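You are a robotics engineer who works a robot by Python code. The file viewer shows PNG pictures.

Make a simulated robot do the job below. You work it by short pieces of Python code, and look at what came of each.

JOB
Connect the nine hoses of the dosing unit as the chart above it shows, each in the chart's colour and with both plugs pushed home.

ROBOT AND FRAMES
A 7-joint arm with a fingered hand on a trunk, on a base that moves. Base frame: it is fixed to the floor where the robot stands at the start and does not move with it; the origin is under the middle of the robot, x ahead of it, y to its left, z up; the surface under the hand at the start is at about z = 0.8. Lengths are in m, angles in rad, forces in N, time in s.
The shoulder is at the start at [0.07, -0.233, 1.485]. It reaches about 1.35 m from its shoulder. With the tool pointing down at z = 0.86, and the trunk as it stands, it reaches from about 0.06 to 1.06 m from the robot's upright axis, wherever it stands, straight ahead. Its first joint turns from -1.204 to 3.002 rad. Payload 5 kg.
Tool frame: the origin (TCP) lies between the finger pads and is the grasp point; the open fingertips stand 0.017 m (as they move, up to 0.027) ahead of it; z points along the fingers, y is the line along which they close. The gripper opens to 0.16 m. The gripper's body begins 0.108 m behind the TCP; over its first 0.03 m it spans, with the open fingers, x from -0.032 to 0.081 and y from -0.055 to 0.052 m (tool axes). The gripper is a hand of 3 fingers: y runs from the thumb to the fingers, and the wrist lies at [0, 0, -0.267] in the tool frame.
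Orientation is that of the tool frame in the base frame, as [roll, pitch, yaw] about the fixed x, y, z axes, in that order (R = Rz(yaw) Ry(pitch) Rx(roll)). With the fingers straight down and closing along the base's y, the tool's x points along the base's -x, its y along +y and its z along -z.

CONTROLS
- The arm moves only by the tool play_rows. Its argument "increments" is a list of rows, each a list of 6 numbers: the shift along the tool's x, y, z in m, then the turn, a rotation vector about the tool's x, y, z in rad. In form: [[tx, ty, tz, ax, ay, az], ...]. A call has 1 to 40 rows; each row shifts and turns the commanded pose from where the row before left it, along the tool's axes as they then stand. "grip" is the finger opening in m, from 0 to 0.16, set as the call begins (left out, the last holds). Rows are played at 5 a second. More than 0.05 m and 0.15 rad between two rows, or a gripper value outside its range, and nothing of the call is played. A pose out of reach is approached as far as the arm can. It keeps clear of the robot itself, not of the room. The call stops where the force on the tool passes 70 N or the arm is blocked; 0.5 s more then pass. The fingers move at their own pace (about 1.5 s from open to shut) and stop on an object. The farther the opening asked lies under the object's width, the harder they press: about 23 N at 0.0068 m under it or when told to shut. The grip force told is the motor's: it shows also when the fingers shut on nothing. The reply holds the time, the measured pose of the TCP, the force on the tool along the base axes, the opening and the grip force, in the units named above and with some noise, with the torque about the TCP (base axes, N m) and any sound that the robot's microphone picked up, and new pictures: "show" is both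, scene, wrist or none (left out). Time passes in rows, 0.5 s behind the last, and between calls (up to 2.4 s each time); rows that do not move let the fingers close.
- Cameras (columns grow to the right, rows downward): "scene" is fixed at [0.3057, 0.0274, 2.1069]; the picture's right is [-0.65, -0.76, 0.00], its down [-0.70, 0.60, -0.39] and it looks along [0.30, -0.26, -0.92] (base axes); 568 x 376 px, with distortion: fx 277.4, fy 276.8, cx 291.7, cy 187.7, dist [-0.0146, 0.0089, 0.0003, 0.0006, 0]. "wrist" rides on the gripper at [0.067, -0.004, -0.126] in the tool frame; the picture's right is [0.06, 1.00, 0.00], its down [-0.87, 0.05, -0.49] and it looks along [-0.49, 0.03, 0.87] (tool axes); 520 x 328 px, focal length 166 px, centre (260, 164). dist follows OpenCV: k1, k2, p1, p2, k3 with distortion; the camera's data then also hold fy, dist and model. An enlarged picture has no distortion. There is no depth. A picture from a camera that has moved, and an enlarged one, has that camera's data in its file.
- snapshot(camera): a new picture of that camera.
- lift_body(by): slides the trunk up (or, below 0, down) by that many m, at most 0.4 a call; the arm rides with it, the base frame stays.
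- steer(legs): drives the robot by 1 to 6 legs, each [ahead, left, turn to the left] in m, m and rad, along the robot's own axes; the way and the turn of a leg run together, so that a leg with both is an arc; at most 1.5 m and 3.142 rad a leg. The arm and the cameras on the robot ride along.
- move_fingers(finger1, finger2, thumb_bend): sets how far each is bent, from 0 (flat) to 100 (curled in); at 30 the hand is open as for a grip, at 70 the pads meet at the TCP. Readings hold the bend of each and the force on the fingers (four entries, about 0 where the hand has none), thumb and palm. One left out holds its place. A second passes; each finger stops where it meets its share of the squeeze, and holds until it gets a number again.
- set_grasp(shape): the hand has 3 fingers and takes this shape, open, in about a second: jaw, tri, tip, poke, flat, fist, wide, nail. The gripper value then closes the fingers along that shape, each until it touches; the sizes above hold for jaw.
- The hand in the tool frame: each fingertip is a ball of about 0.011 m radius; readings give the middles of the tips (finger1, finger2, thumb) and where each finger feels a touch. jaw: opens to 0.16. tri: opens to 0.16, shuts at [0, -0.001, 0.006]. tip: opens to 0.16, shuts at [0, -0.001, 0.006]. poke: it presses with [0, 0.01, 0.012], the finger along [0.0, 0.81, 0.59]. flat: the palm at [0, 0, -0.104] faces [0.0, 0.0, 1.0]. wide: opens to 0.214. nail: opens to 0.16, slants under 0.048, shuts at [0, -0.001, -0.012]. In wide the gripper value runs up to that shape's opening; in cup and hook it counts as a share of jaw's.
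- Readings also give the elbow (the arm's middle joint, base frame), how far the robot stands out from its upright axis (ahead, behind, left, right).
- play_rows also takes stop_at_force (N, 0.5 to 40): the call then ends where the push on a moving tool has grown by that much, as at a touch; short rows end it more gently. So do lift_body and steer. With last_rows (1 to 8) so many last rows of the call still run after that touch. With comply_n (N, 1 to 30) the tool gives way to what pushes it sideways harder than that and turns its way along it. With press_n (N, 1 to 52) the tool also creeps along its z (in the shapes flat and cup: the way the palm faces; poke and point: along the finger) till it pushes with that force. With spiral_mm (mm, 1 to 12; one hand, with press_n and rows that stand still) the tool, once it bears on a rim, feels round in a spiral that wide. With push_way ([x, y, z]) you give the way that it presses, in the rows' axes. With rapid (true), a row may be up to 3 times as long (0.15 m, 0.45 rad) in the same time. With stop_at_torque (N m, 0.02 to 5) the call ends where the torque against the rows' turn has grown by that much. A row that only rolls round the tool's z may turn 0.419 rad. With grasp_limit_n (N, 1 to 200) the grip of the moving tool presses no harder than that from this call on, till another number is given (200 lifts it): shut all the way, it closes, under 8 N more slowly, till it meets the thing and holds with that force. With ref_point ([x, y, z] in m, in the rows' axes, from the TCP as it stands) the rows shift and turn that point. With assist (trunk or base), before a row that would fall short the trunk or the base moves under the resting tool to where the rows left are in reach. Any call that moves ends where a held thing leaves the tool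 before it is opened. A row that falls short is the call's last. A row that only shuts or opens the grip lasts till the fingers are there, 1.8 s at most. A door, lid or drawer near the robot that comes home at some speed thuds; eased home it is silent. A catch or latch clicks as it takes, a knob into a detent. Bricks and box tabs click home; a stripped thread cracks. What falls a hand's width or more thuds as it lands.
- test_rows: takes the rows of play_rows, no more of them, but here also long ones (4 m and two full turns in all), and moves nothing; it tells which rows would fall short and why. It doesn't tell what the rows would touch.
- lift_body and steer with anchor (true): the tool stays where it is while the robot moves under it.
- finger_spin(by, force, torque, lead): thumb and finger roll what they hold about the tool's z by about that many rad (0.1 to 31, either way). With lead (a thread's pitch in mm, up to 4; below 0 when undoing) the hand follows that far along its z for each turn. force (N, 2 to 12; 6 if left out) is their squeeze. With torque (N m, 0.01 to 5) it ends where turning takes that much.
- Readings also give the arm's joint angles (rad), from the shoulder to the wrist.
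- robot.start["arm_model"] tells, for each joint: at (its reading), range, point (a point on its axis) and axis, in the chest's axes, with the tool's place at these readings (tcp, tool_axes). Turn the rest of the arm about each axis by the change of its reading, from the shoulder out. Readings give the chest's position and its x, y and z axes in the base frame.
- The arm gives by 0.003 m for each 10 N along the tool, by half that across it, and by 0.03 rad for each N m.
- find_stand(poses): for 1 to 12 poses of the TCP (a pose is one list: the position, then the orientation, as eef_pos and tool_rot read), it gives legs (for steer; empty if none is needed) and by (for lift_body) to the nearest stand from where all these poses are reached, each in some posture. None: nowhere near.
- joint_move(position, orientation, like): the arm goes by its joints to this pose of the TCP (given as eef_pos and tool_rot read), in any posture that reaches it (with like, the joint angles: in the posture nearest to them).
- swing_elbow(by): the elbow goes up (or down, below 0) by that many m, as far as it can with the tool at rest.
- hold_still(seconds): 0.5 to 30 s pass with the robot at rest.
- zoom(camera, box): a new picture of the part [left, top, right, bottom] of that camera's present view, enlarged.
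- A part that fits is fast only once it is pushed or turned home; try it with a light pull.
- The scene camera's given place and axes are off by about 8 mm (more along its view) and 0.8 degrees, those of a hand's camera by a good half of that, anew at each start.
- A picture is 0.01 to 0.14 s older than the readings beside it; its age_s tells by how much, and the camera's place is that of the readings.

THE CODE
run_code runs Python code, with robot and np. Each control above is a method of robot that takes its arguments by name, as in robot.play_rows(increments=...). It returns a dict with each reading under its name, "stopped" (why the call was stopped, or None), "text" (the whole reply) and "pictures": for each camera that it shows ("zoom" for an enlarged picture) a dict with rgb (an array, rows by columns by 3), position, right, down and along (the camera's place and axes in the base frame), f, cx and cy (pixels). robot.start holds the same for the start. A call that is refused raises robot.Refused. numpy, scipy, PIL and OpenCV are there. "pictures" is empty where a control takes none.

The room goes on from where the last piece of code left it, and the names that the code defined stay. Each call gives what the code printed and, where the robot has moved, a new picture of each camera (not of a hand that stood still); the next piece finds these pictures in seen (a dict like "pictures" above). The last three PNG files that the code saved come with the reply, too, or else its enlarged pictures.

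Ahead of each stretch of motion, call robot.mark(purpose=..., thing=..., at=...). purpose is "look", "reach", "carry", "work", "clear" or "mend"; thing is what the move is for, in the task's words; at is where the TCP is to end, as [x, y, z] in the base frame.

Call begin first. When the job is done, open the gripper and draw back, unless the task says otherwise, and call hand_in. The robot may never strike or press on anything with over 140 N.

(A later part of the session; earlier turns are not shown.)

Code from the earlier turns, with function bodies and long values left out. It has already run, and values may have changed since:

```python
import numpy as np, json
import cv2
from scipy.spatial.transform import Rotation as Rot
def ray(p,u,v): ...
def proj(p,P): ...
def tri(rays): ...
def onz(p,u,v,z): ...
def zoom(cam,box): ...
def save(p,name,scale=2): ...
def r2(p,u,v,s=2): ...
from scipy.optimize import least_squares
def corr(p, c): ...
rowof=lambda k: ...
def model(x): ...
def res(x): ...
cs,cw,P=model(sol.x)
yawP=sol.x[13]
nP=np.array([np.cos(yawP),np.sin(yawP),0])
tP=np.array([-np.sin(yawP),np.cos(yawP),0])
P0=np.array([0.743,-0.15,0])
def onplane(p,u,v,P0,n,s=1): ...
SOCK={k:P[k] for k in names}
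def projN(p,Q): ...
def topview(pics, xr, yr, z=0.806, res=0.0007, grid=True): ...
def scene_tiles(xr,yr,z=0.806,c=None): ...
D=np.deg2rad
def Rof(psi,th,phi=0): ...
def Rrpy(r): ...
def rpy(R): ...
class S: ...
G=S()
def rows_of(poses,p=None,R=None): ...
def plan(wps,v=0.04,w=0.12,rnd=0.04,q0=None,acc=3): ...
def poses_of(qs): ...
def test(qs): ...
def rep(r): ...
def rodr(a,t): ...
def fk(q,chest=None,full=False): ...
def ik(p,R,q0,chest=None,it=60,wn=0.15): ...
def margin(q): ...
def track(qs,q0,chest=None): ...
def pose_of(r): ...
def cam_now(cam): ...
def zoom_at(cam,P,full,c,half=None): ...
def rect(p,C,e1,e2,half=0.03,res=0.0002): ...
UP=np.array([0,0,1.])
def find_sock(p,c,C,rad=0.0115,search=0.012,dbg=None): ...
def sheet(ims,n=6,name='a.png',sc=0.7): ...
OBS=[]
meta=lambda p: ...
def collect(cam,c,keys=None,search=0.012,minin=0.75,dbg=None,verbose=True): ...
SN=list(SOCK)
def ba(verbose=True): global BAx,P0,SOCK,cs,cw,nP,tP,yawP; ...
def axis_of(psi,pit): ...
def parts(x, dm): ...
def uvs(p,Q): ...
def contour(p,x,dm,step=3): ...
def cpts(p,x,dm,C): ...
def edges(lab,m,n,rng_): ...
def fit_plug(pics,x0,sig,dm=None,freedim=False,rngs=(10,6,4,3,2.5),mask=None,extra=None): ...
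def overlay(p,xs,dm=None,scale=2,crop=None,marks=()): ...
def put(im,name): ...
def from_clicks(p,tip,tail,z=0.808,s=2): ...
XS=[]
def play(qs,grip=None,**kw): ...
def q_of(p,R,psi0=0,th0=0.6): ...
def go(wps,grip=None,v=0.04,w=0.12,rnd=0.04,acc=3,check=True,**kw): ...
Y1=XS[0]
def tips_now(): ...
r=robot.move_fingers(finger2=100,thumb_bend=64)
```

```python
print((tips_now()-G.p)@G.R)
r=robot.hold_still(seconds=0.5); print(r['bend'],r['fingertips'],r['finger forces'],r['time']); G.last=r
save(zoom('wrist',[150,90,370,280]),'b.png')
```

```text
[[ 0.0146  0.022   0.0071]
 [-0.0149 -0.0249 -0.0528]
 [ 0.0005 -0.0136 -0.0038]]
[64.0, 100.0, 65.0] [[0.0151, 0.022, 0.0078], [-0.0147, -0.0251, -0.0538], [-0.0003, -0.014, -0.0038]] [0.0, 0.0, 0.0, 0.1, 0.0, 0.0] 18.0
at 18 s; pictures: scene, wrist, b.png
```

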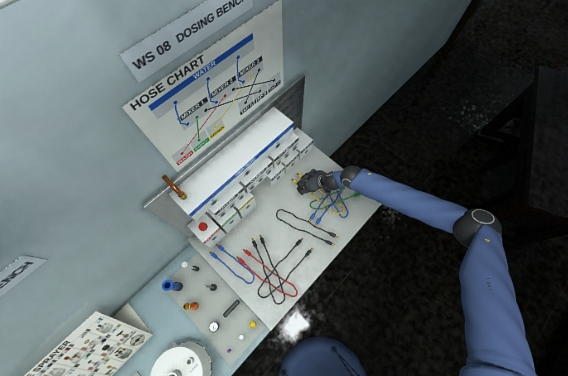

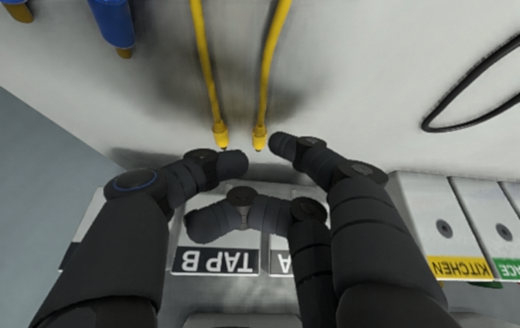

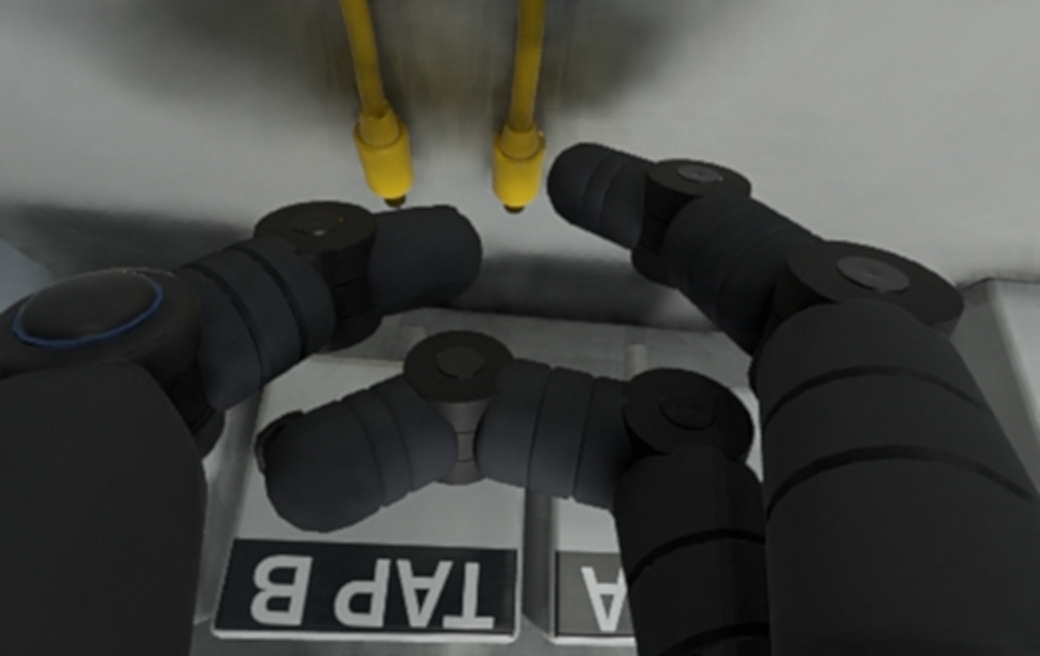

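```python
fw=corr(seen['wrist'],cw); pT,RT=pose_of(G.last)
def totool(p,pT,RT):
    q=dict(p); q['position']=RT.T@(np.array(p['position'])-pT)
    for k in('right','down','along'): q[k]=RT.T@np.array(p[k])
    return q
ft=totool(fw,pT,RT); print(ft['position'],ft['along'],ft['right'])
def tp(u,v,x): return onplane(ft,u,v,np.array([x,0,0]),np.array([1.,0,0]))
for nm,L in {'thumb30':[(100,189),(122,155)],'thumb62':[(122,181),(191,157)],'thumb52':[(99,189),(163,153)],'thumb64':[(131,182),(203,158)]}.items():
    print(nm,[tp(u,v,0.0155 if i==0 else 0.014).round(4) for i,(u,v) in enumerate(L)])
for nm,L in {'f1':[(367,169),(312,143)]}.items(): print(nm,[tp(u,v,0.029 if i==0 else 0.028).round(4) for i,(u,v) in enumerate(L)])
for nm,L in {'f2':[(310,206),(241,194)]}.items(): print(nm,[tp(u,v,-0.001 if i==0 else -0.002).round(4) for i,(u,v) in enumerate(L)])
z=totool(corr(zoom('wrist',[150,90,370,280]),cw),pT,RT)
im=overlay(z,[],marks=G.last['fingertips'])
for c,rad in zip(G.last['fingertips'],(0.011,0.011,0.012)):
    m=proj(z,c)*2+.5; cv2.circle(im,(int(m[0]),int(m[1])),int(2*z['f']*rad/((np.array(c)-z['position'])@z['along'])),(0,255,255),1)
put(im,'a.png')
```

```text
[ 0.0644 -0.0032 -0.1231] [-0.4888  0.0311  0.8719] [0.065  0.9979 0.0008]
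thumb30 [array([ 0.0155, -0.0694, -0.066 ]), array([ 0.014 , -0.0849, -0.0318])]
thumb62 [array([ 0.0155, -0.0646, -0.0596]), array([ 0.014 , -0.0439, -0.0292])]
thumb52 [array([ 0.0155, -0.0698, -0.066 ]), array([ 0.014 , -0.063 , -0.0259])]
thumb64 [array([ 0.0155, -0.0603, -0.0599]), array([ 0.014 , -0.0362, -0.0296])]
f1 [array([ 0.029 ,  0.0475, -0.0589]), array([ 0.028 ,  0.0311, -0.0281])]
f2 [array([-0.001 ,  0.0297, -0.0521]), array([-0.002 , -0.0106, -0.0435])]
at 18 s; pictures: a.png
```

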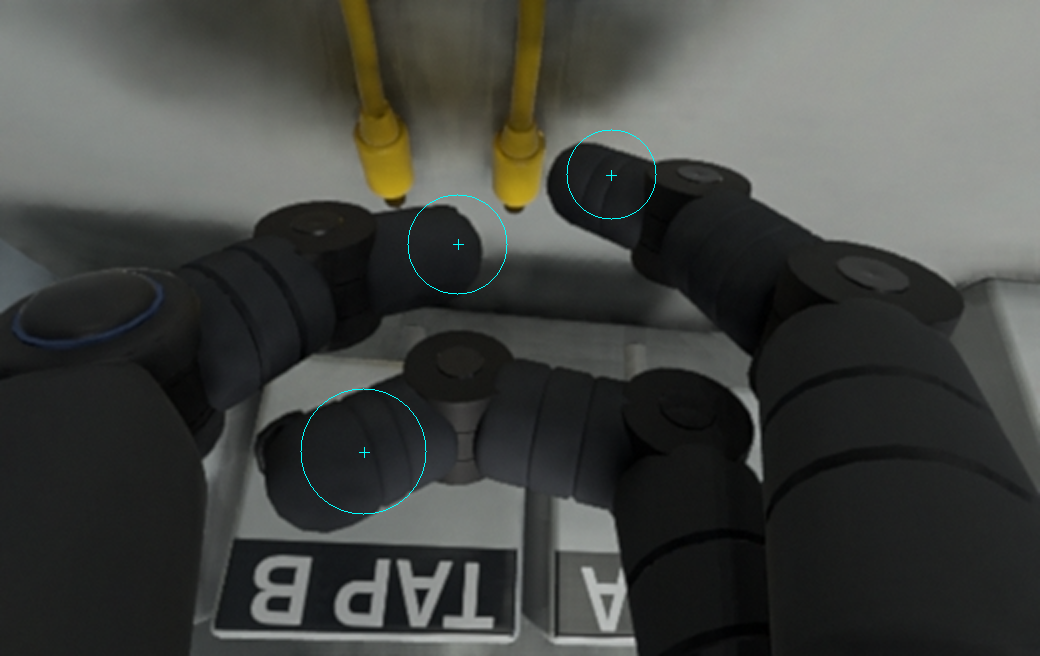

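```python
FOBS=[]
def fit_ball(z,c,rad,arc,init=None,rg=8):
    lab=cv2.GaussianBlur(cv2.cvtColor(z['rgb'],cv2.COLOR_RGB2LAB).astype(np.float32),(0,0),0.8)
    c=np.array(c,float); d=c-z['position']; L=np.linalg.norm(d); d/=L; e1=z['right']-d*(d@z['right']); e1/=np.linalg.norm(e1); e2=np.cross(d,e1)
    an=D(np.linspace(arc[0],arc[1],40)); ring=np.outer(np.cos(an),e1)+np.outer(np.sin(an),e2); o=np.zeros(2) if init is None else np.array(init)
    for r_ in (rg,4,3):
        m=uvs(z,c+o[0]*e1+o[1]*e2+ring*rad); n=m-proj(z,c+o[0]*e1+o[1]*e2); n/=np.linalg.norm(n,axis=1)[:,None]
        tg,w=edges(lab,m,n,r_)
        o=least_squares(lambda o:((uvs(z,c+o[0]*e1+o[1]*e2+ring*rad)-tg)*n).sum(1)*w,o,loss='cauchy',x_scale=.001).x
    return proj(z,c+o[0]*e1+o[1]*e2),o,uvs(z,c+o[0]*e1+o[1]*e2+ring*rad)
def fobs(init=(0,0),which=(0,1,2),box=[170,110,320,255],name='a.png'):
    zr=zoom('wrist',box); pT,RT=pose_of(G.last); z0=totool(zr,pT,RT); z=corr(z0,cw); im=overlay(z,[]); out=[]
    for i in which:
        rad,arc=[(0.011,(120,265)),(0.011,(60,175)),(0.0115,(-40,70))][i]; c=G.last['fingertips'][i]
        uv,o,pts=fit_ball(z,c,rad,arc,init); print(i,o*1000); out.append((meta(z0),np.array(c),uv))
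        for m in pts: cv2.circle(im,(int(m[0]*2+1),int(m[1]*2+1)),1,(0,255,255),-1)
    put(im,name); return out
FOBS+=fobs(init=(-0.0055,0.003))
r=robot.move_fingers(thumb_bend=58); print(r['bend'],r['fingertips'],r['time']); G.last=r
print((tips_now()-G.p)@G.R)
save(zoom('wrist',[170,110,320,255]),'b.png')
```

```text
0 [-4.6618  2.5729]
1 [-4.1585  2.9532]
2 [-5.6571  2.2279]
[64.0, 100.0, 58.0] [[0.0151, 0.022, 0.0078], [-0.0147, -0.0251, -0.0538], [0.0007, -0.0269, -0.004]] 18.9
[[ 0.0146  0.022   0.0071]
 [-0.0149 -0.0249 -0.0528]
 [ 0.0002 -0.027  -0.0036]]
at 19 s; pictures: scene, wrist, a.png, b.png
```

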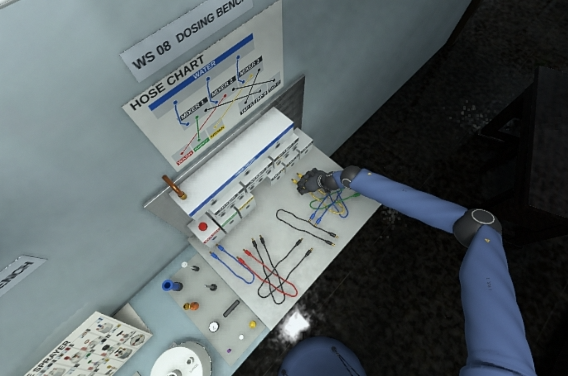

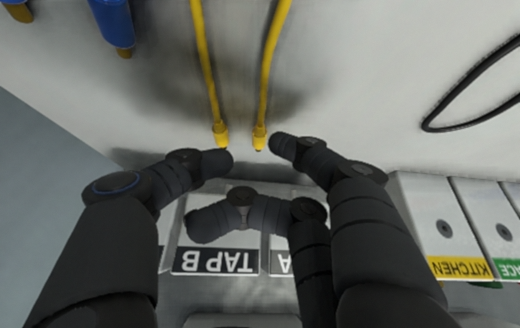

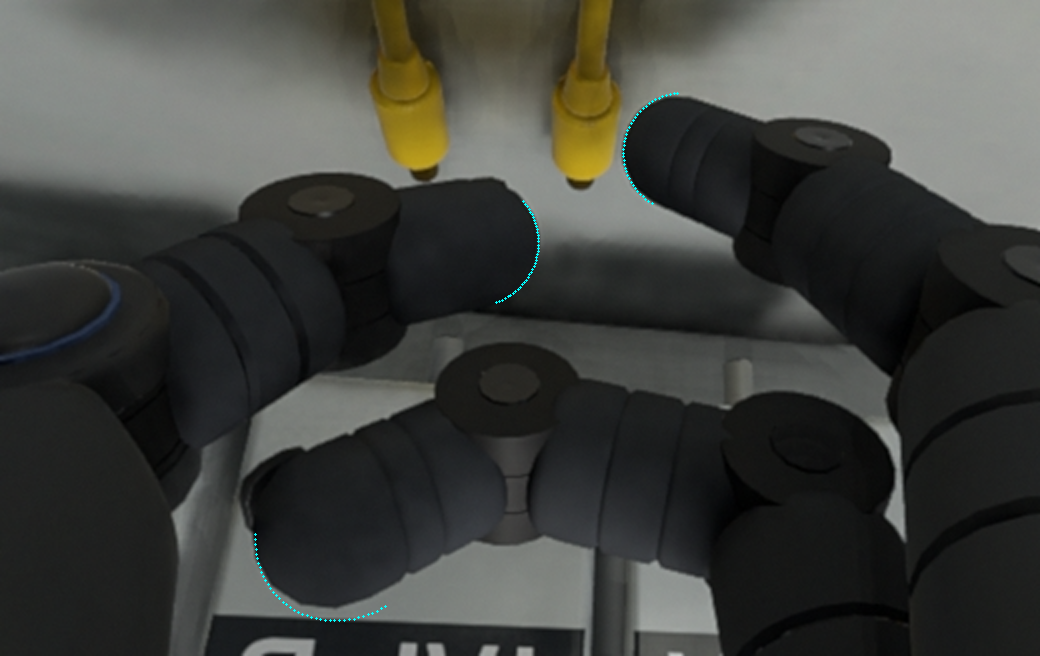

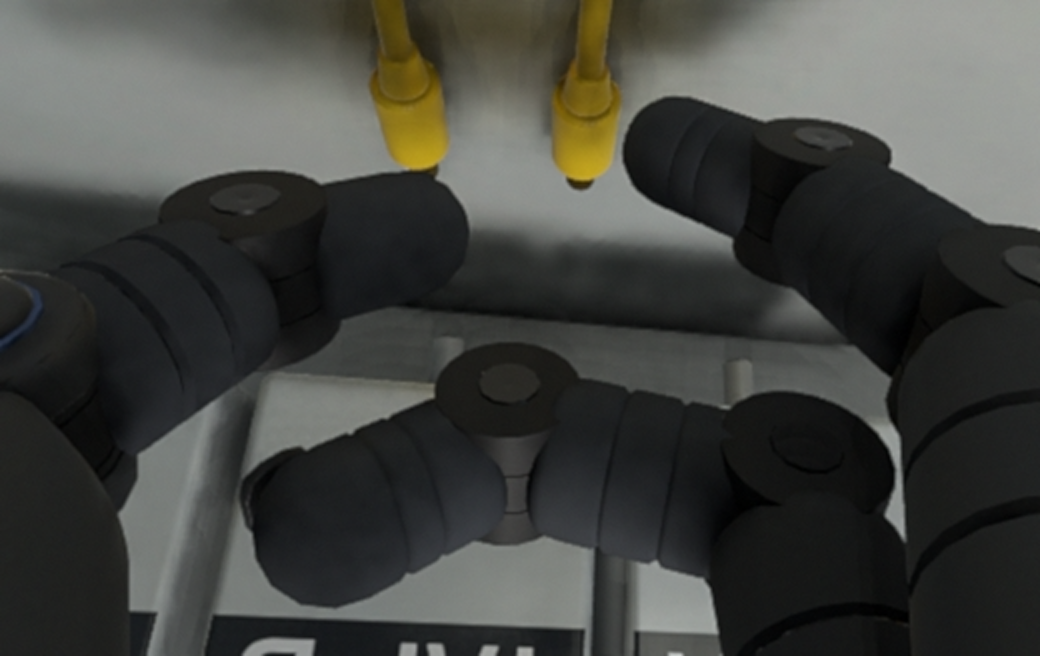

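```python
FOBS=[FOBS[0],FOBS[2]]
new=fobs(init=(-0.005,0.0025),which=(2,),name='c.png'); FOBS+=new
print(collect('wrist',cw,search=0.006))
def ba(verbose=True):
    global cs,cw,SOCK,yawP,nP,tP,P0,BAx
    views=sorted({o[4] for o in OBS if o[0]=='wrist'})
    def RR(m):
        U,_,Vt=np.linalg.svd(np.array([m['right'],m['down'],m['along']]).T); return U@Vt
    nxy=lambda m,uv:np.array([(uv[0]-m['cx'])/m['f'],(uv[1]-m['cy'])/m['f']])
    isw=np.array([o[0]=='wrist' for o in OBS]); si=np.array([SN.index(o[1]) for o in OBS]); Rs=np.array([RR(o[2]) for o in OBS]); ps=np.array([o[2]['position'] for o in OBS]); xy=np.array([nxy(o[2],o[3]) for o in OBS]); vi=np.array([views.index(o[4]) if o[0]=='wrist' else 0 for o in OBS])
    fd=np.array([RR(m).T@(c-m['position']) for m,c,uv in FOBS]); fxy=np.array([nxy(m,uv) for m,c,uv in FOBS])
    rows=np.array([rowof(k) for k in SN])
    def mdl(x):
        yaw=x[12]; n=np.array([np.cos(yaw),np.sin(yaw),0]); t=np.array([-n[1],n[0],0])
        return np.array([0,-0.15,0])+np.outer(x[13:17][rows],n)+np.outer(x[21:39],t)+np.outer(x[17:21][rows],UP)
    def res(x):
        Q=mdl(x)[si]; dv=x[39:].reshape(-1,6)
        c=np.where(isw[:,None],x[6:12]+dv[vi],x[:6])
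        d=np.einsum('nji,nj->ni',Rs,Q-ps)-c[:,3:]
        d=Rot.from_rotvec(c[:,:3]).inv().apply(d)
        e=(d[:,:2]/d[:,2:]-xy)/np.where(isw,0.0006,0.0002)[:,None]
        f=Rot.from_rotvec(x[6:9]).inv().apply(fd-x[9:12]); ef=(f[:,:2]/f[:,2:]-fxy)/0.005
        return np.r_[e.ravel(),ef.ravel(),x[:3]/0.012,x[3:6]/0.008,x[6:9]/0.007,x[9:12]/0.004,(dv/np.array([.001]*3+[.0004]*3)).ravel(),(x[13:17]-x[14])/0.0003]
    x0=np.r_[cs,cw,yawP,[(SOCK[k]-[0,-0.15,0])@nP for k in('SURF','M2H','W2','TB')],[SOCK[k][2] for k in('SURF','M2H','W2','TB')],[(SOCK[k]-[0,-0.15,0])@tP for k in SN],np.zeros(6*len(views))]
    s=least_squares(res,x0,loss='soft_l1',f_scale=2,x_scale=0.001); x=s.x; BAx=x
    cs,cw,yawP=x[:6],x[6:12],x[12]; nP=np.array([np.cos(yawP),np.sin(yawP),0]); tP=np.array([-nP[1],nP[0],0])
    old=SOCK; SOCK=dict(zip(SN,mdl(x))); P0=SOCK['M2H']*[1,1,0]; n=2*len(OBS)
    if verbose:
        print('cs',cs,'cw',cw,'yaw %.4f'%yawP,'rms %.2f'%np.sqrt(np.mean(s.fun[:n]**2)),'finger res mm',(s.fun[n:n+2*len(FOBS)]*0.005*135).round(1)); print('depth',x[13:17],'z',x[17:21])
        print('moved mm',np.mean([SOCK[k]-old[k] for k in SN],0)*1000); print('views mrad/mm',(x[39:].reshape(-1,6)[-4:]*1000).round(1))
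ba()
def views_of(Pt,cams=('wrist','scene')):
    out=[]
    for cam in cams:
        c=cw if cam=='wrist' else cs; full=robot.snapshot(camera=cam)['pictures'][cam]
        out.append(corr(zoom_at(cam,Pt,full,c),c))
    return out
V=views_of(Y1[:3])
Y1,_,e=fit_plug(V,Y1+[0,0.004,0,0,0],np.array([.01,.01,.003,.2,.03])); print(Y1,e)
Y2,_,e=fit_plug(V[:1],XS[1]+[0,0.004,0,0,0],np.array([.01,.01,.001,.2,.01])); print(Y2,e)
put(overlay(V[0],[Y1,Y2]),'a.png'); put(overlay(V[1],[Y1]),'b.png')
```

```text
2 [-5.3384  2.304 ]
SURF [ 0.2 -1.7  0.7] 0.0120 76 1.00 True
KIT [ 0.1 -1.1  0.7] 0.0120 87 1.00 True
TC [ 0.1 -0.7 -0.2] 0.0123 0 0.31 False
TB [-0.4  4.3  5.4] 0.0121 6 0.26 False
TA [ 0.6 -6.1 -2.8] 0.0116 0 0.25 False
2
cs [-0.0164  0.0126  0.0003  0.0002  0.0036  0.0066] cw [ 0.0017 -0.001  -0.004   0.0057 -0.0025  0.0045] yaw 0.0960 rms 0.13 finger res mm [-0.4 -0.3  0.4  0.1  0.1  0. ]
depth [0.7342 0.7341 0.7341 0.7341] z [0.885  1.0271 1.1721 0.8878]
moved mm [-0.8482  5.3612 -2.2512]
views mrad/mm [[ 0.1  0.2 -0.4  0.  -0.   0. ]
 [-0.3 -0.3  0.5 -0.1  0.2 -0. ]
 [ 0.2  0.1 -0.2  0.  -0.2  0. ]]
[ 0.7043 -0.3677  0.8091  0.1918 -0.0336] 0.23735507617875243
[ 0.7119 -0.4088  0.8087  0.1655  0.0144] 0.13676122858181539
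at 19 s; pictures: c.png, a.png, b.png
```

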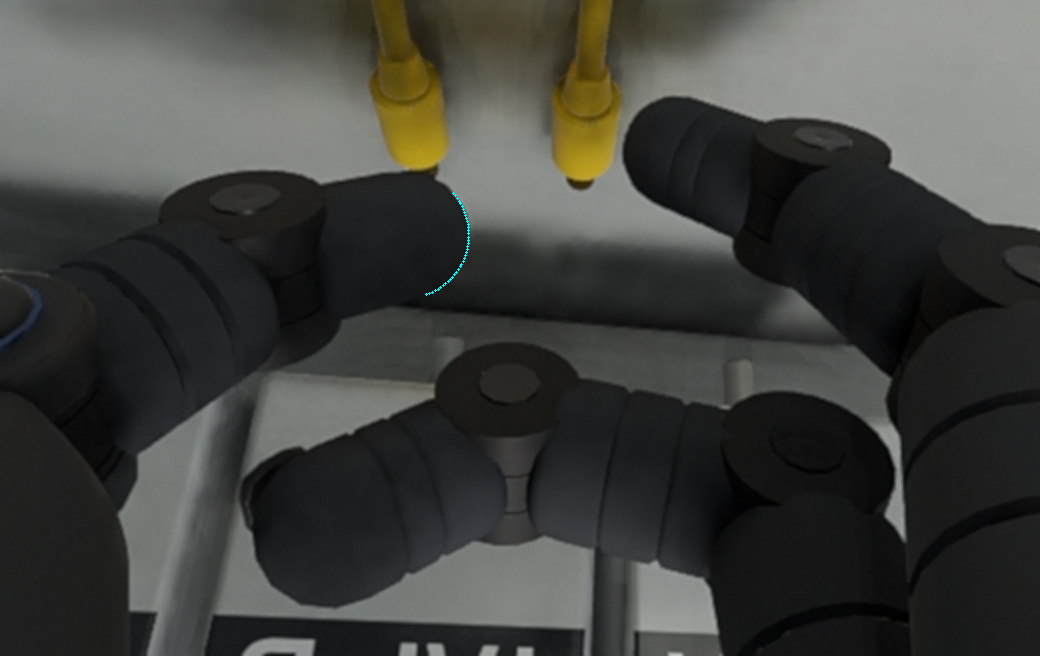

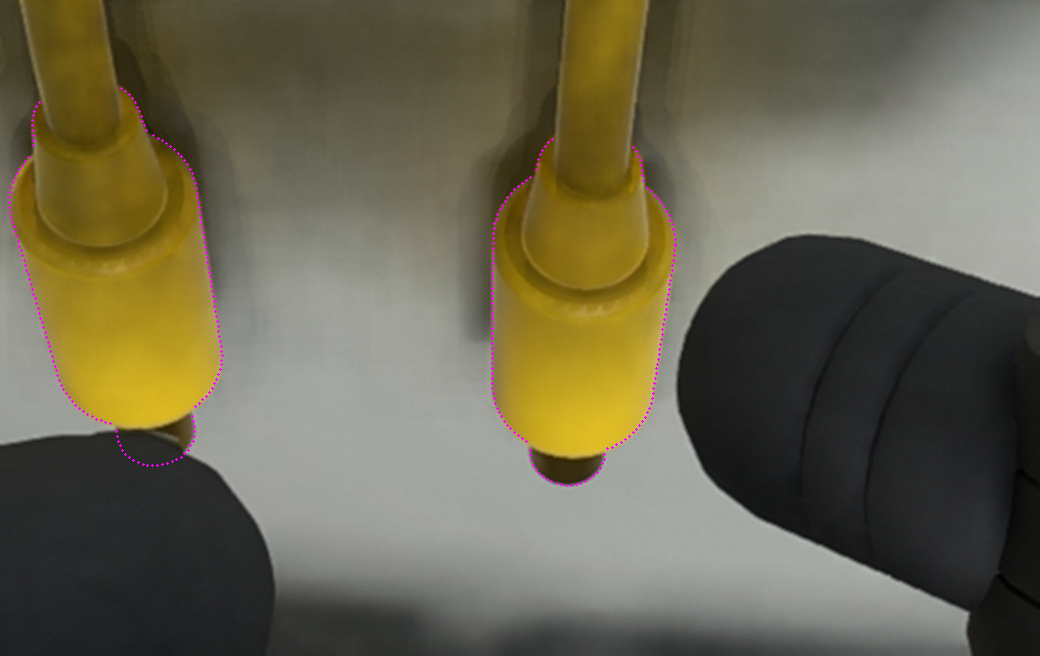

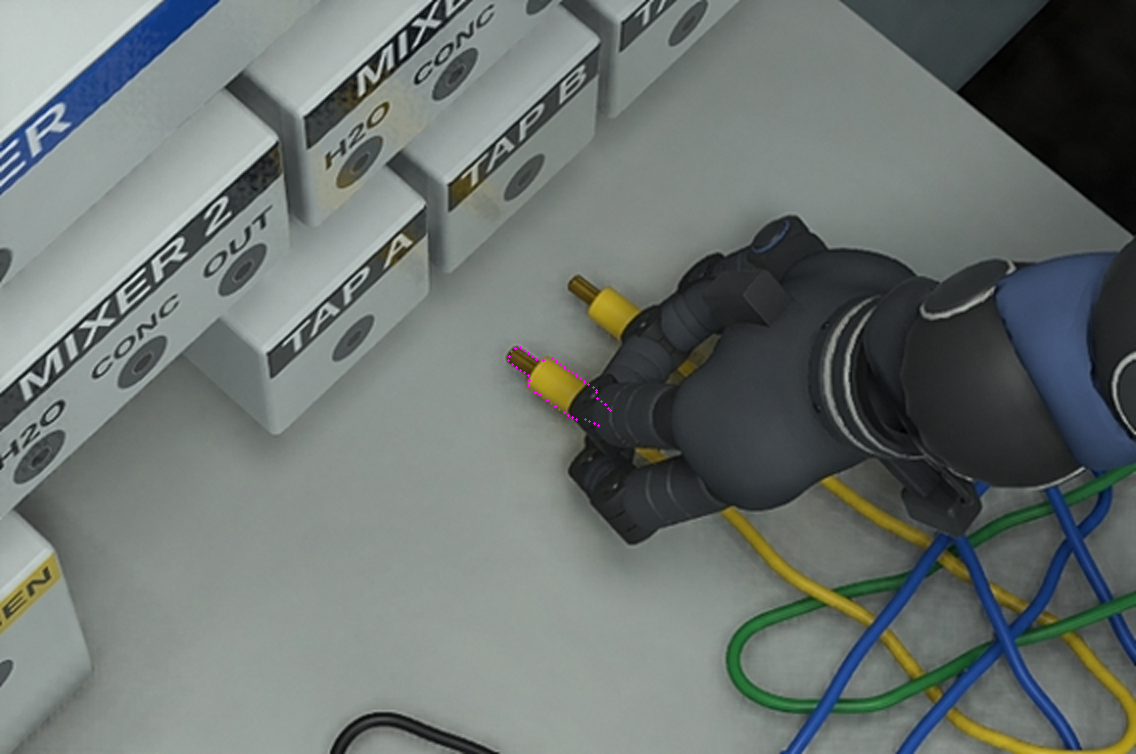

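```python
robot.mark(purpose='reach',thing='yellow hose plug',at=Y1[:3].tolist())
r=robot.move_fingers(thumb_bend=30); print(r['bend'],r['fingertips'],r['time']); 
r=robot.move_fingers(thumb_bend=63); print(r['bend'],r['fingertips'],r['time']); G.last=r
print((tips_now()-G.p)@G.R)
save(zoom('wrist',[150,110,340,255]),'b.png')
```

```text
[64.0, 100.0, 31.0] [[0.0151, 0.022, 0.0078], [-0.0147, -0.0251, -0.0538], [-0.0003, -0.0769, 0.0074]] 20.2
[64.0, 100.0, 32.0] [[0.0151, 0.022, 0.0078], [-0.0147, -0.0251, -0.0538], [0.0006, -0.0536, 0.0133]] 21.5
[[ 0.0146  0.022   0.0071]
 [-0.0149 -0.0249 -0.0528]
 [ 0.0007 -0.0532  0.0132]]
at 21 s; pictures: scene, wrist, b.png
```

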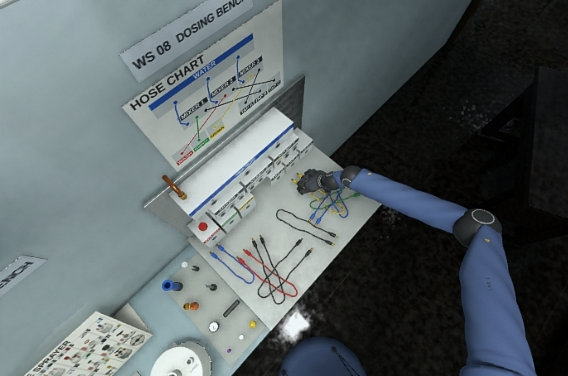

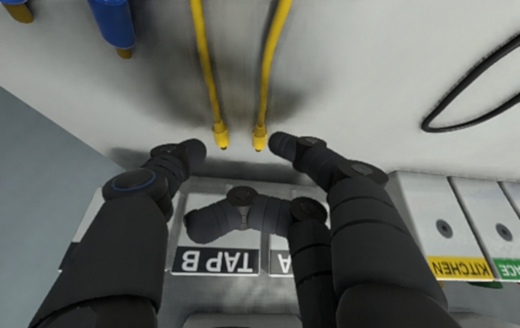

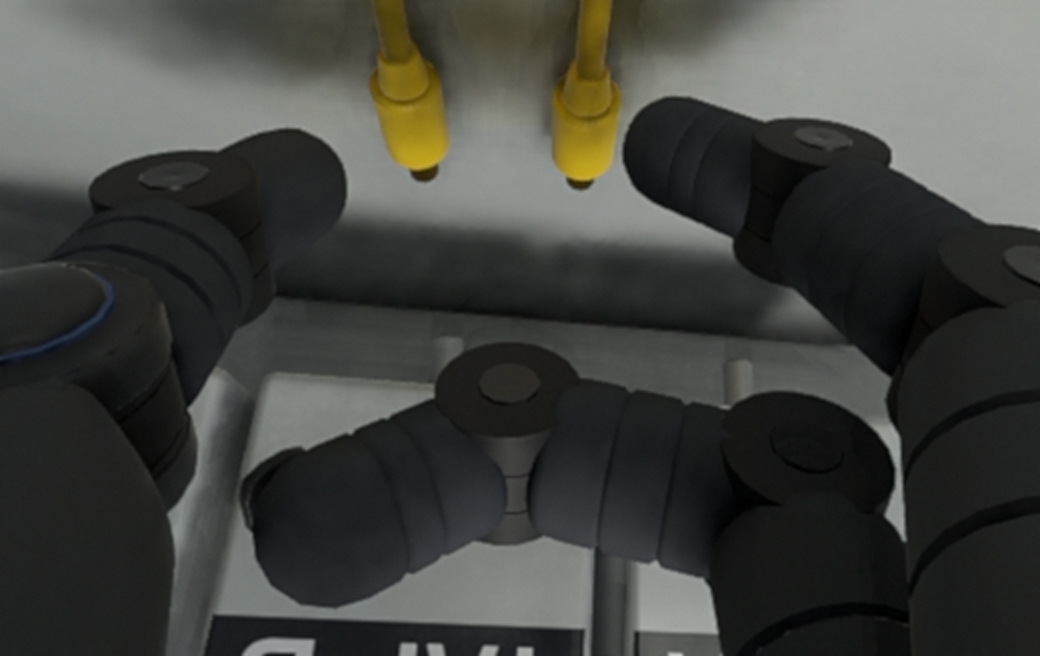

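```python
print((tips_now()-G.p)@G.R)
r=robot.hold_still(seconds=1.0); print(r['bend'],r['fingertips'],r['finger forces'],r['time']); G.last=r
save(zoom('wrist',[150,110,340,255]),'b.png')
```

```text
[[ 0.0146  0.022   0.0071]
 [-0.0149 -0.0249 -0.0528]
 [ 0.0007 -0.0532  0.0132]]
[64.0, 100.0, 33.0] [[0.0151, 0.022, 0.0078], [-0.0147, -0.0251, -0.0538], [0.0002, -0.0451, 0.0115]] [0.1, 0.0, 0.0, 0.0, 0.1, 0.1] 22.5
at 22 s; pictures: scene, wrist, b.png
```

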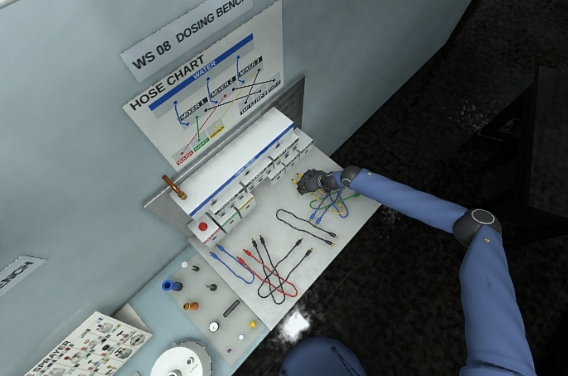

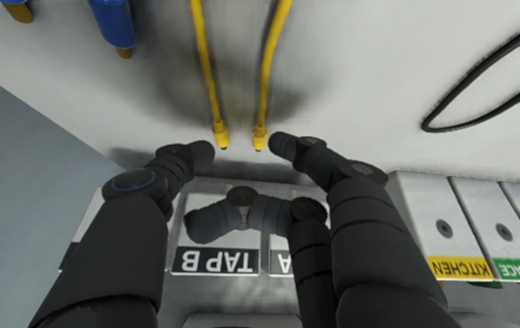

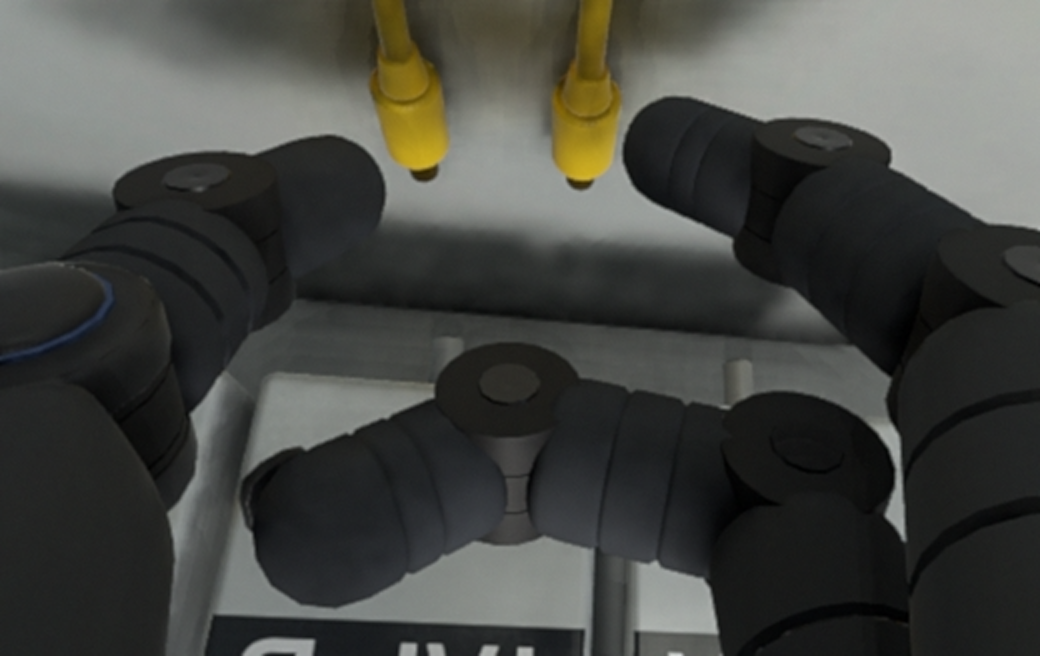

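```python
for i in range(3):
    r=robot.hold_still(seconds=0.5); print(r['bend'],r['fingertips'][2],r['finger forces'],r['finger_force'],r['time']); G.last=r
save(zoom('wrist',[150,110,340,255]),'b.png')
```

```text
[64.0, 100.0, 34.0] [0.0, -0.0397, 0.0089] [0.0, 0.0, 0.1, 0.1, 0.0, 0.1] 0.0 23.0
[64.0, 100.0, 36.0] [-0.0001, -0.0363, 0.0081] [0.0, 0.0, 0.0, 0.1, 0.0, 0.0] 0.1 23.5
[64.0, 100.0, 38.0] [0.0, -0.0309, 0.0057] [0.1, 0.1, 0.0, 0.0, 0.0, 0.0] 0.0 24.0
at 24 s; pictures: scene, wrist, b.png
```

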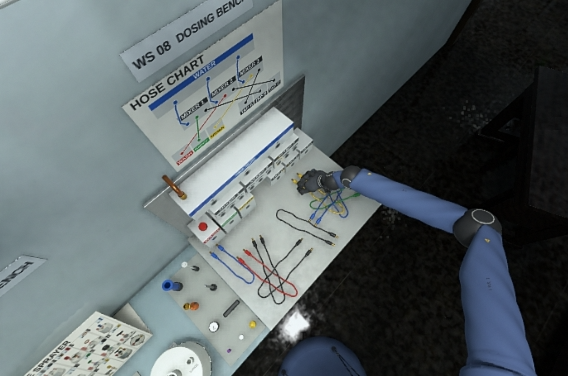

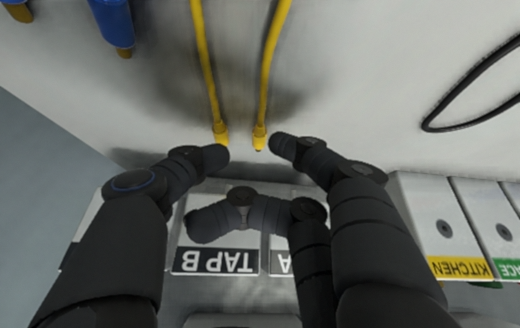

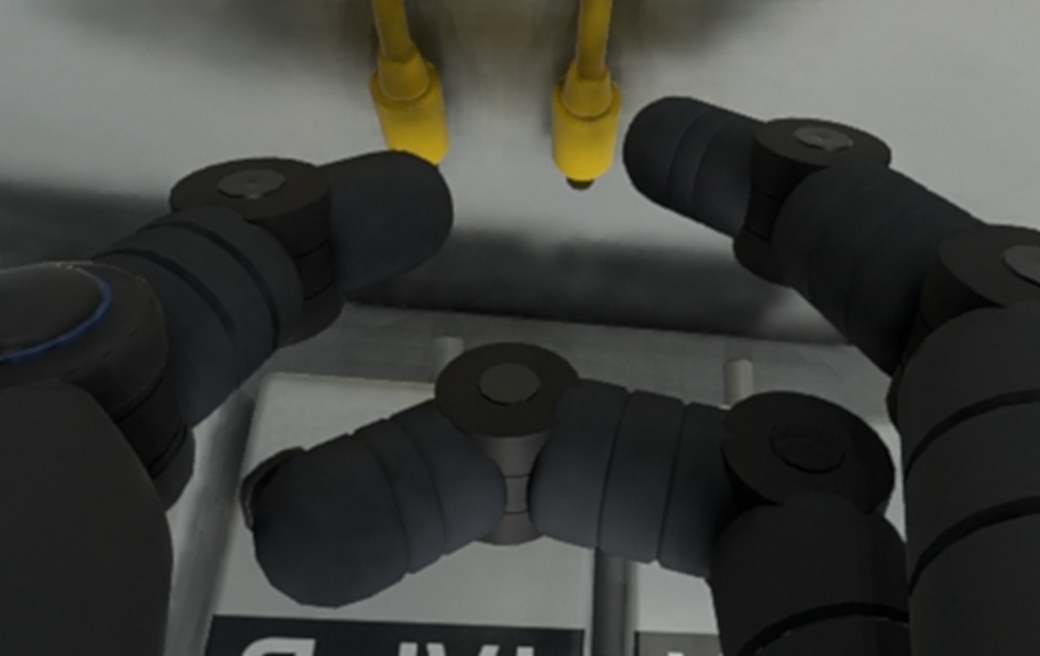

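```python
r=robot.move_fingers(finger1=66,thumb_bend=59); print(r['bend'],r['fingertips'],r['time']); G.last=r
r=robot.hold_still(seconds=1.0); print(r['bend'],r['fingertips'],r['time']); G.last=r
ZF=zoom('wrist',[90,110,400,255]); save(ZF,'b.png')
```

```text
[66.0, 100.0, 43.0] [[0.015, 0.0192, 0.0067], [-0.0147, -0.0251, -0.0538], [0.0004, -0.0273, -0.0003]] 25.3
[66.0, 100.0, 60.0] [[0.015, 0.0192, 0.0067], [-0.0147, -0.0251, -0.0538], [-0.0001, -0.0239, -0.0028]] 26.3
at 26 s; pictures: scene, wrist, b.png
```

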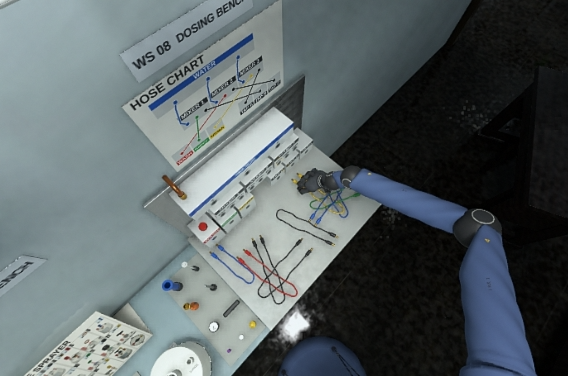

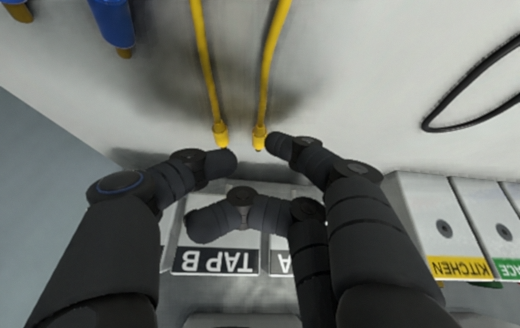

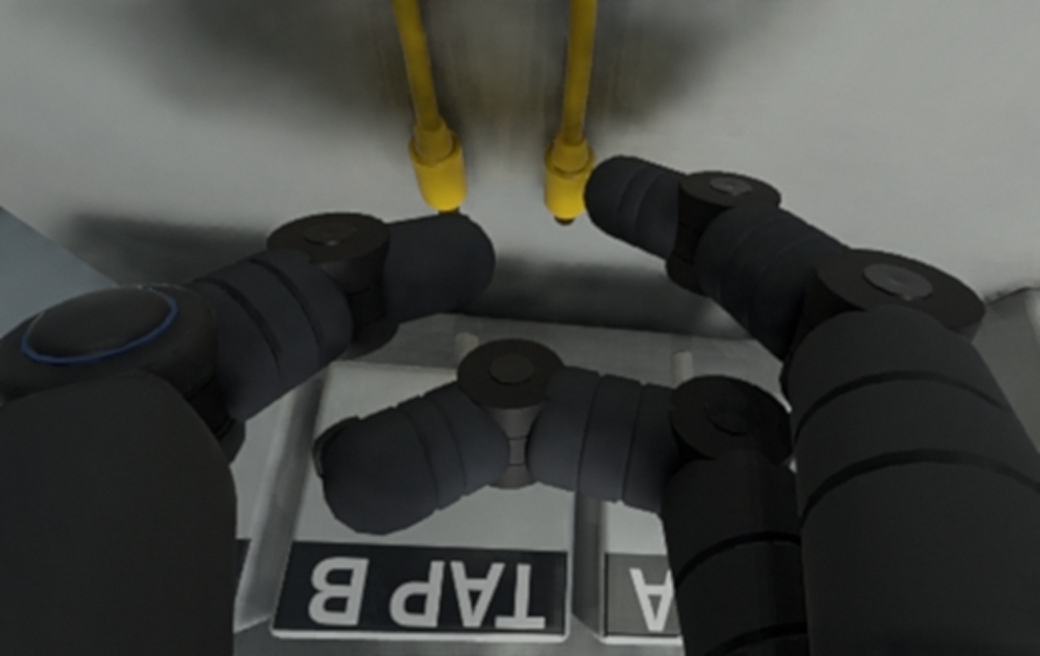

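```python
pT,RT=pose_of(G.last); zt=corr(totool(ZF,pT,RT),cw)
def cap(u,v,x,h):
    Q=onplane(zt,u,v,np.array([x+h,0,0]),np.array([1.,0,0]),2); Q[0]=x; return Q
J={'t1':cap(100,325,0,.017),'t2':cap(328,234,0,.0135),'f1d':cap(727,186,.015,.0125),'f1m':cap(897,282,.015,.014),'f2d':cap(511,369,-.015,.0125),'f2m':cap(733,416,-.015,.014)}
print(J)
def set_pinch(F,T):
    global PC,PR
    F=np.array(F);T=np.array(T); u=(F-T)/np.linalg.norm(F-T); z=np.array([0,0,1.])-u*u[2]; z/=np.linalg.norm(z)
    PC=(F+T)/2; PR=np.array([np.cross(u,z),u,z]).T   # pinch axes in tool axes
set_pinch([0.015,0.0135,0.0065],[0,-0.0208,-0.0033]); print(PC,PR)
for th in (30,35,40,45):
    R=Rof(0,D(th))@PR.T; print('th',th,'tool z',R[:,2].round(2),'tool y',R[:,1].round(2))
    for k,Q in list(J.items())+[('cam',np.array([.067,0,-.126])),('body',np.array([.081,0,-.108])),('box',np.array([-.035,-.045,-.108])),('palm+',np.array([-.032,.05,-.108])),('wrist',np.array([0,0,-.267]))]:
        print('   ',k,(R@(Q-PC)*1000).round(0),end=';')
    print()
```

```text
{'t1': array([ 0.    , -0.061 , -0.0575]), 't2': array([ 0.    , -0.0445, -0.0191]), 'f1d': array([ 0.015 ,  0.0362, -0.0145]), 'f1m': array([ 0.015 ,  0.0507, -0.0534]), 'f2d': array([-0.015 , -0.005 , -0.0391]), 'f2m': array([-0.015 ,  0.0343, -0.0502])}
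[ 0.0075 -0.0036  0.0016] [[ 0.9162  0.3876 -0.1015]
 [-0.4007  0.8864 -0.232 ]
 [-0.      0.2532  0.9674]]
th 30 tool z [ 0.48  0.25 -0.84] tool y [0.23 0.89 0.4 ]
    t1 [-35. -69.  29.];    t2 [-13. -44.   4.];    f1d [-5. 34. 27.];    f1m [-20.  37.  65.];    f2d [ -1. -20.  42.];    f2m [ 3. 12. 67.];    cam [-111.   -6.   86.];    body [-114.    4.   66.];    box [-27. -81.  91.];    palm+ [ -7.   4. 128.];    wrist [-123.  -68.  229.];
th 35 tool z [ 0.55  0.25 -0.79] tool y [0.2  0.89 0.42]
    t1 [-38. -69.  26.];    t2 [-13. -44.   3.];    f1d [-7. 34. 26.];    f1m [-26.  37.  63.];    f2d [ -5. -20.  42.];    f2m [-3. 12. 67.];    cam [-118.   -6.   76.];    body [-120.    4.   56.];    box [-35. -81.  88.];    palm+ [-18.   4. 127.];    wrist [-142.  -68.  218.];
th 40 tool z [ 0.62  0.25 -0.74] tool y [0.16 0.89 0.44]
    t1 [-40. -69.  23.];    t2 [-14. -44.   1.];    f1d [-9. 34. 25.];    f1m [-31.  37.  61.];    f2d [ -8. -20.  41.];    f2m [-9. 12. 66.];    cam [-124.   -6.   66.];    body [-124.    4.   45.];    box [-42. -81.  85.];    palm+ [-29.   4. 125.];    wrist [-161.  -68.  204.];
th 45 tool z [ 0.68  0.25 -0.68] tool y [0.12 0.89 0.45]
    t1 [-42. -69.  19.];    t2 [-14. -44.   0.];    f1d [-12.  34.  25.];    f1m [-37.  37.  58.];    f2d [-12. -20.  40.];    f2m [-15.  12.  65.];    cam [-130.   -6.   55.];    body [-127.    4.   34.];    box [-49. -81.  81.];    palm+ [-40.   4. 122.];    wrist [-178.  -68.  190.];
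at 26 s; pictures: none, as the robot has not moved
```

```python
r=robot.move_fingers(finger1=73,thumb_bend=53); print(r['bend'],r['fingertips'],r['time']); G.last=r
r=robot.hold_still(seconds=0.5); print(r['bend'],r['fingertips'],r['time']); G.last=r
ZF=zoom('wrist',[90,110,400,255]); save(ZF,'b.png')
```

```text
[73.0, 100.0, 46.0] [[0.015, 0.0043, 0.0018], [-0.0147, -0.0251, -0.0538], [-0.0003, -0.0345, -0.0024]] 27.1
[73.0, 100.0, 46.0] [[0.015, 0.0043, 0.0018], [-0.0147, -0.0251, -0.0538], [-0.0003, -0.0345, -0.0024]] 27.6
at 28 s; pictures: scene, wrist, b.png
```

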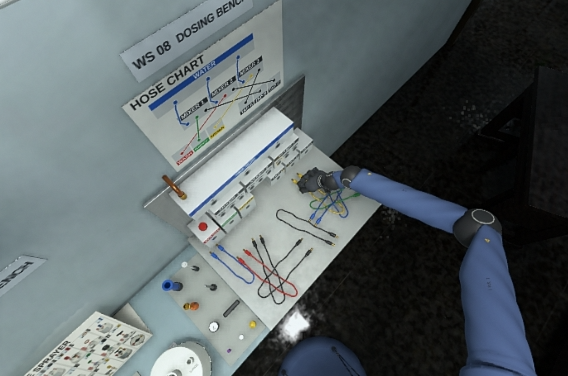

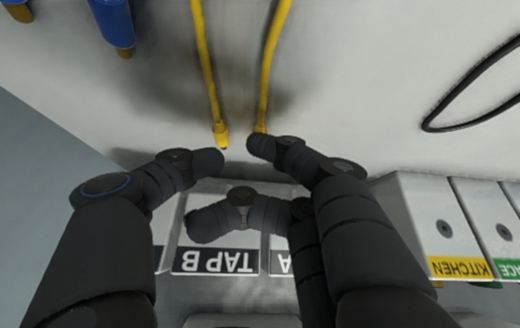

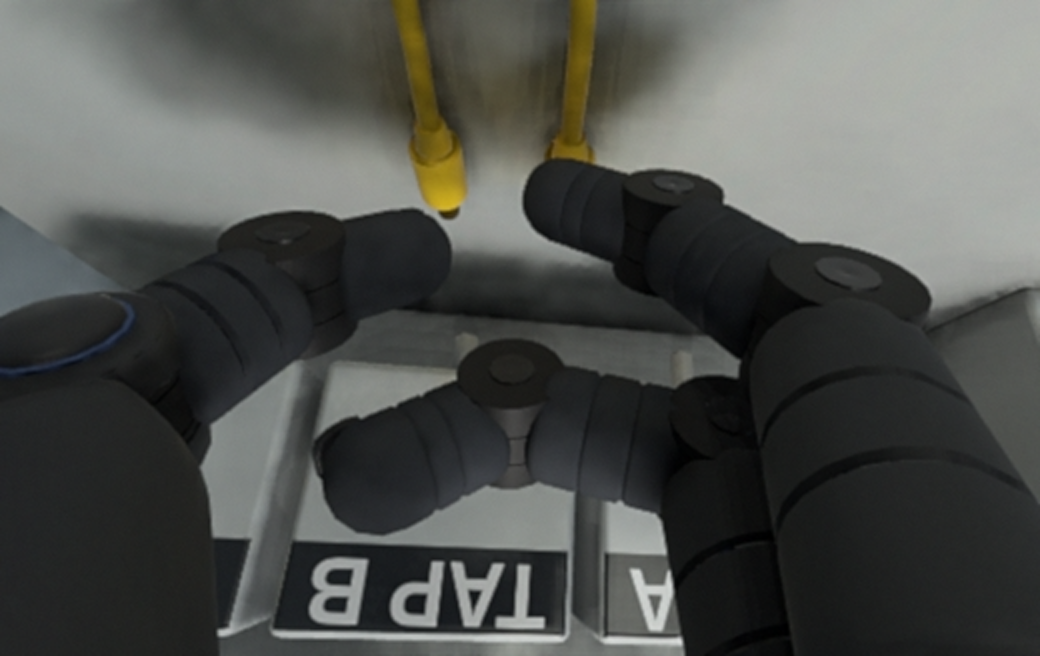

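```python
set_pinch([0.015,0.0018,0.0003],[0,-0.0338,-0.0026]); print(PC,PR)
def tool_of(q):
    R=Rof(*q[3:])@PR.T; return q[:3]-R@PC,R
def poses_of(qs): return [tool_of(np.array(q)) for q in qs]
def q_of(p,R,psi0=0,th0=0.6):
    RP=R@PR; s=least_squares(lambda a:Rot.from_matrix(Rof(*a).T@RP).as_rotvec(),[psi0,th0,0]); return np.r_[p+R@PC,s.x]
def play(qs,**kw):
    r=None
    for i in range(0,len(qs),40):
        ch=qs[i:i+40]
        r=robot.play_rows(increments=rows_of(poses_of(ch)),**kw); G.last=r
        if r['stopped']:
            G.p,G.R=pose_of(r); G.q=q_of(G.p,G.R,ch[-1][3]); break
        G.q=np.array(ch[-1]); G.p,G.R=tool_of(G.q)
    rep(r); p,R=pose_of(r); print('   pinch',q_of(p,R,G.q[3]).round(4),'off mm',((p-G.p)*1000).round(1),'rot mrad',(Rot.from_matrix(R@G.R.T).as_rotvec()*1000).round(1))
    return r
def go(wps,v=0.04,w=0.12,rnd=0.04,acc=3,check=True,**kw):
    qs=plan(wps,v=v,w=w,rnd=rnd,acc=acc)
    if check:
        t=robot.test_rows(increments=rows_of(poses_of(qs[:40])))['text']
        if 'would fall short' in t: raise RuntimeError('NOT PLAYED '+t)
    return play(qs,**kw)
def mark(purpose,thing,q): robot.mark(purpose=purpose,thing=thing,at=[round(float(v),4) for v in tool_of(np.r_[q,np.zeros(6-len(q))])[0]])
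def fingers(**k):
    r=robot.move_fingers(**k); G.last=r; print('bend',r['bend'],'tips',r['fingertips'][0],r['fingertips'][2],'forces',r['finger forces'],'ff',r['finger_force'],'F',r['wrist_force'],{k:v for k,v in r.items() if 'touch' in k or 'sound' in k}); return r
G.q=q_of(G.p,G.R,Y1[3]); print(G.q)
TH=D(37); SG=-0.004
gq=np.r_[Y1[:2]+SG*axis_of(Y1[3],0)[:2],0.8125,Y1[3],TH,0]
mark('reach','yellow hose plug',gq)
fingers(finger1=71)
r=go([gq+[-.004,0,0.018,0,0,0],gq+[0,0,0.005,0,0,0]],v=0.015,rnd=0.01)
V=views_of(Y1[:3]); put(overlay(V[0],[Y1]),'a.png'); put(overlay(V[1],[Y1]),'b.png')
```

```text
[ 0.0075 -0.016  -0.0011] [[ 0.9215  0.3872 -0.0291]
 [-0.3883  0.919  -0.069 ]
 [ 0.      0.0749  0.9972]]
[ 0.6744 -0.3951  0.8478  0.4827  0.5838 -0.2873]
bend [71.0, 100.0, 46.0] tips [0.0157, 0.0077, 0.0053] [-0.0003, -0.0345, -0.0024] forces [0.0, 0.1, 0.0, 0.0, 0.0, 0.1] ff 0.1 F [0.1, 0.8, -0.7] {}
t 30.4 pos [0.708, -0.3544, 0.8256] F [-0.9, -0.2, 3.6] open 0.0293 ff 2.0 stop None j [0.707, 0.956, -1.047, 1.236, -0.559, -0.147, 0.094]
   pinch [ 0.6998 -0.3681  0.8179  0.1929  0.6429 -0.0007] off mm [-0.5  0.3  0.4] rot mrad [-1.2  2.7  1.1]
at 33 s; pictures: scene, wrist, a.png, b.png
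```

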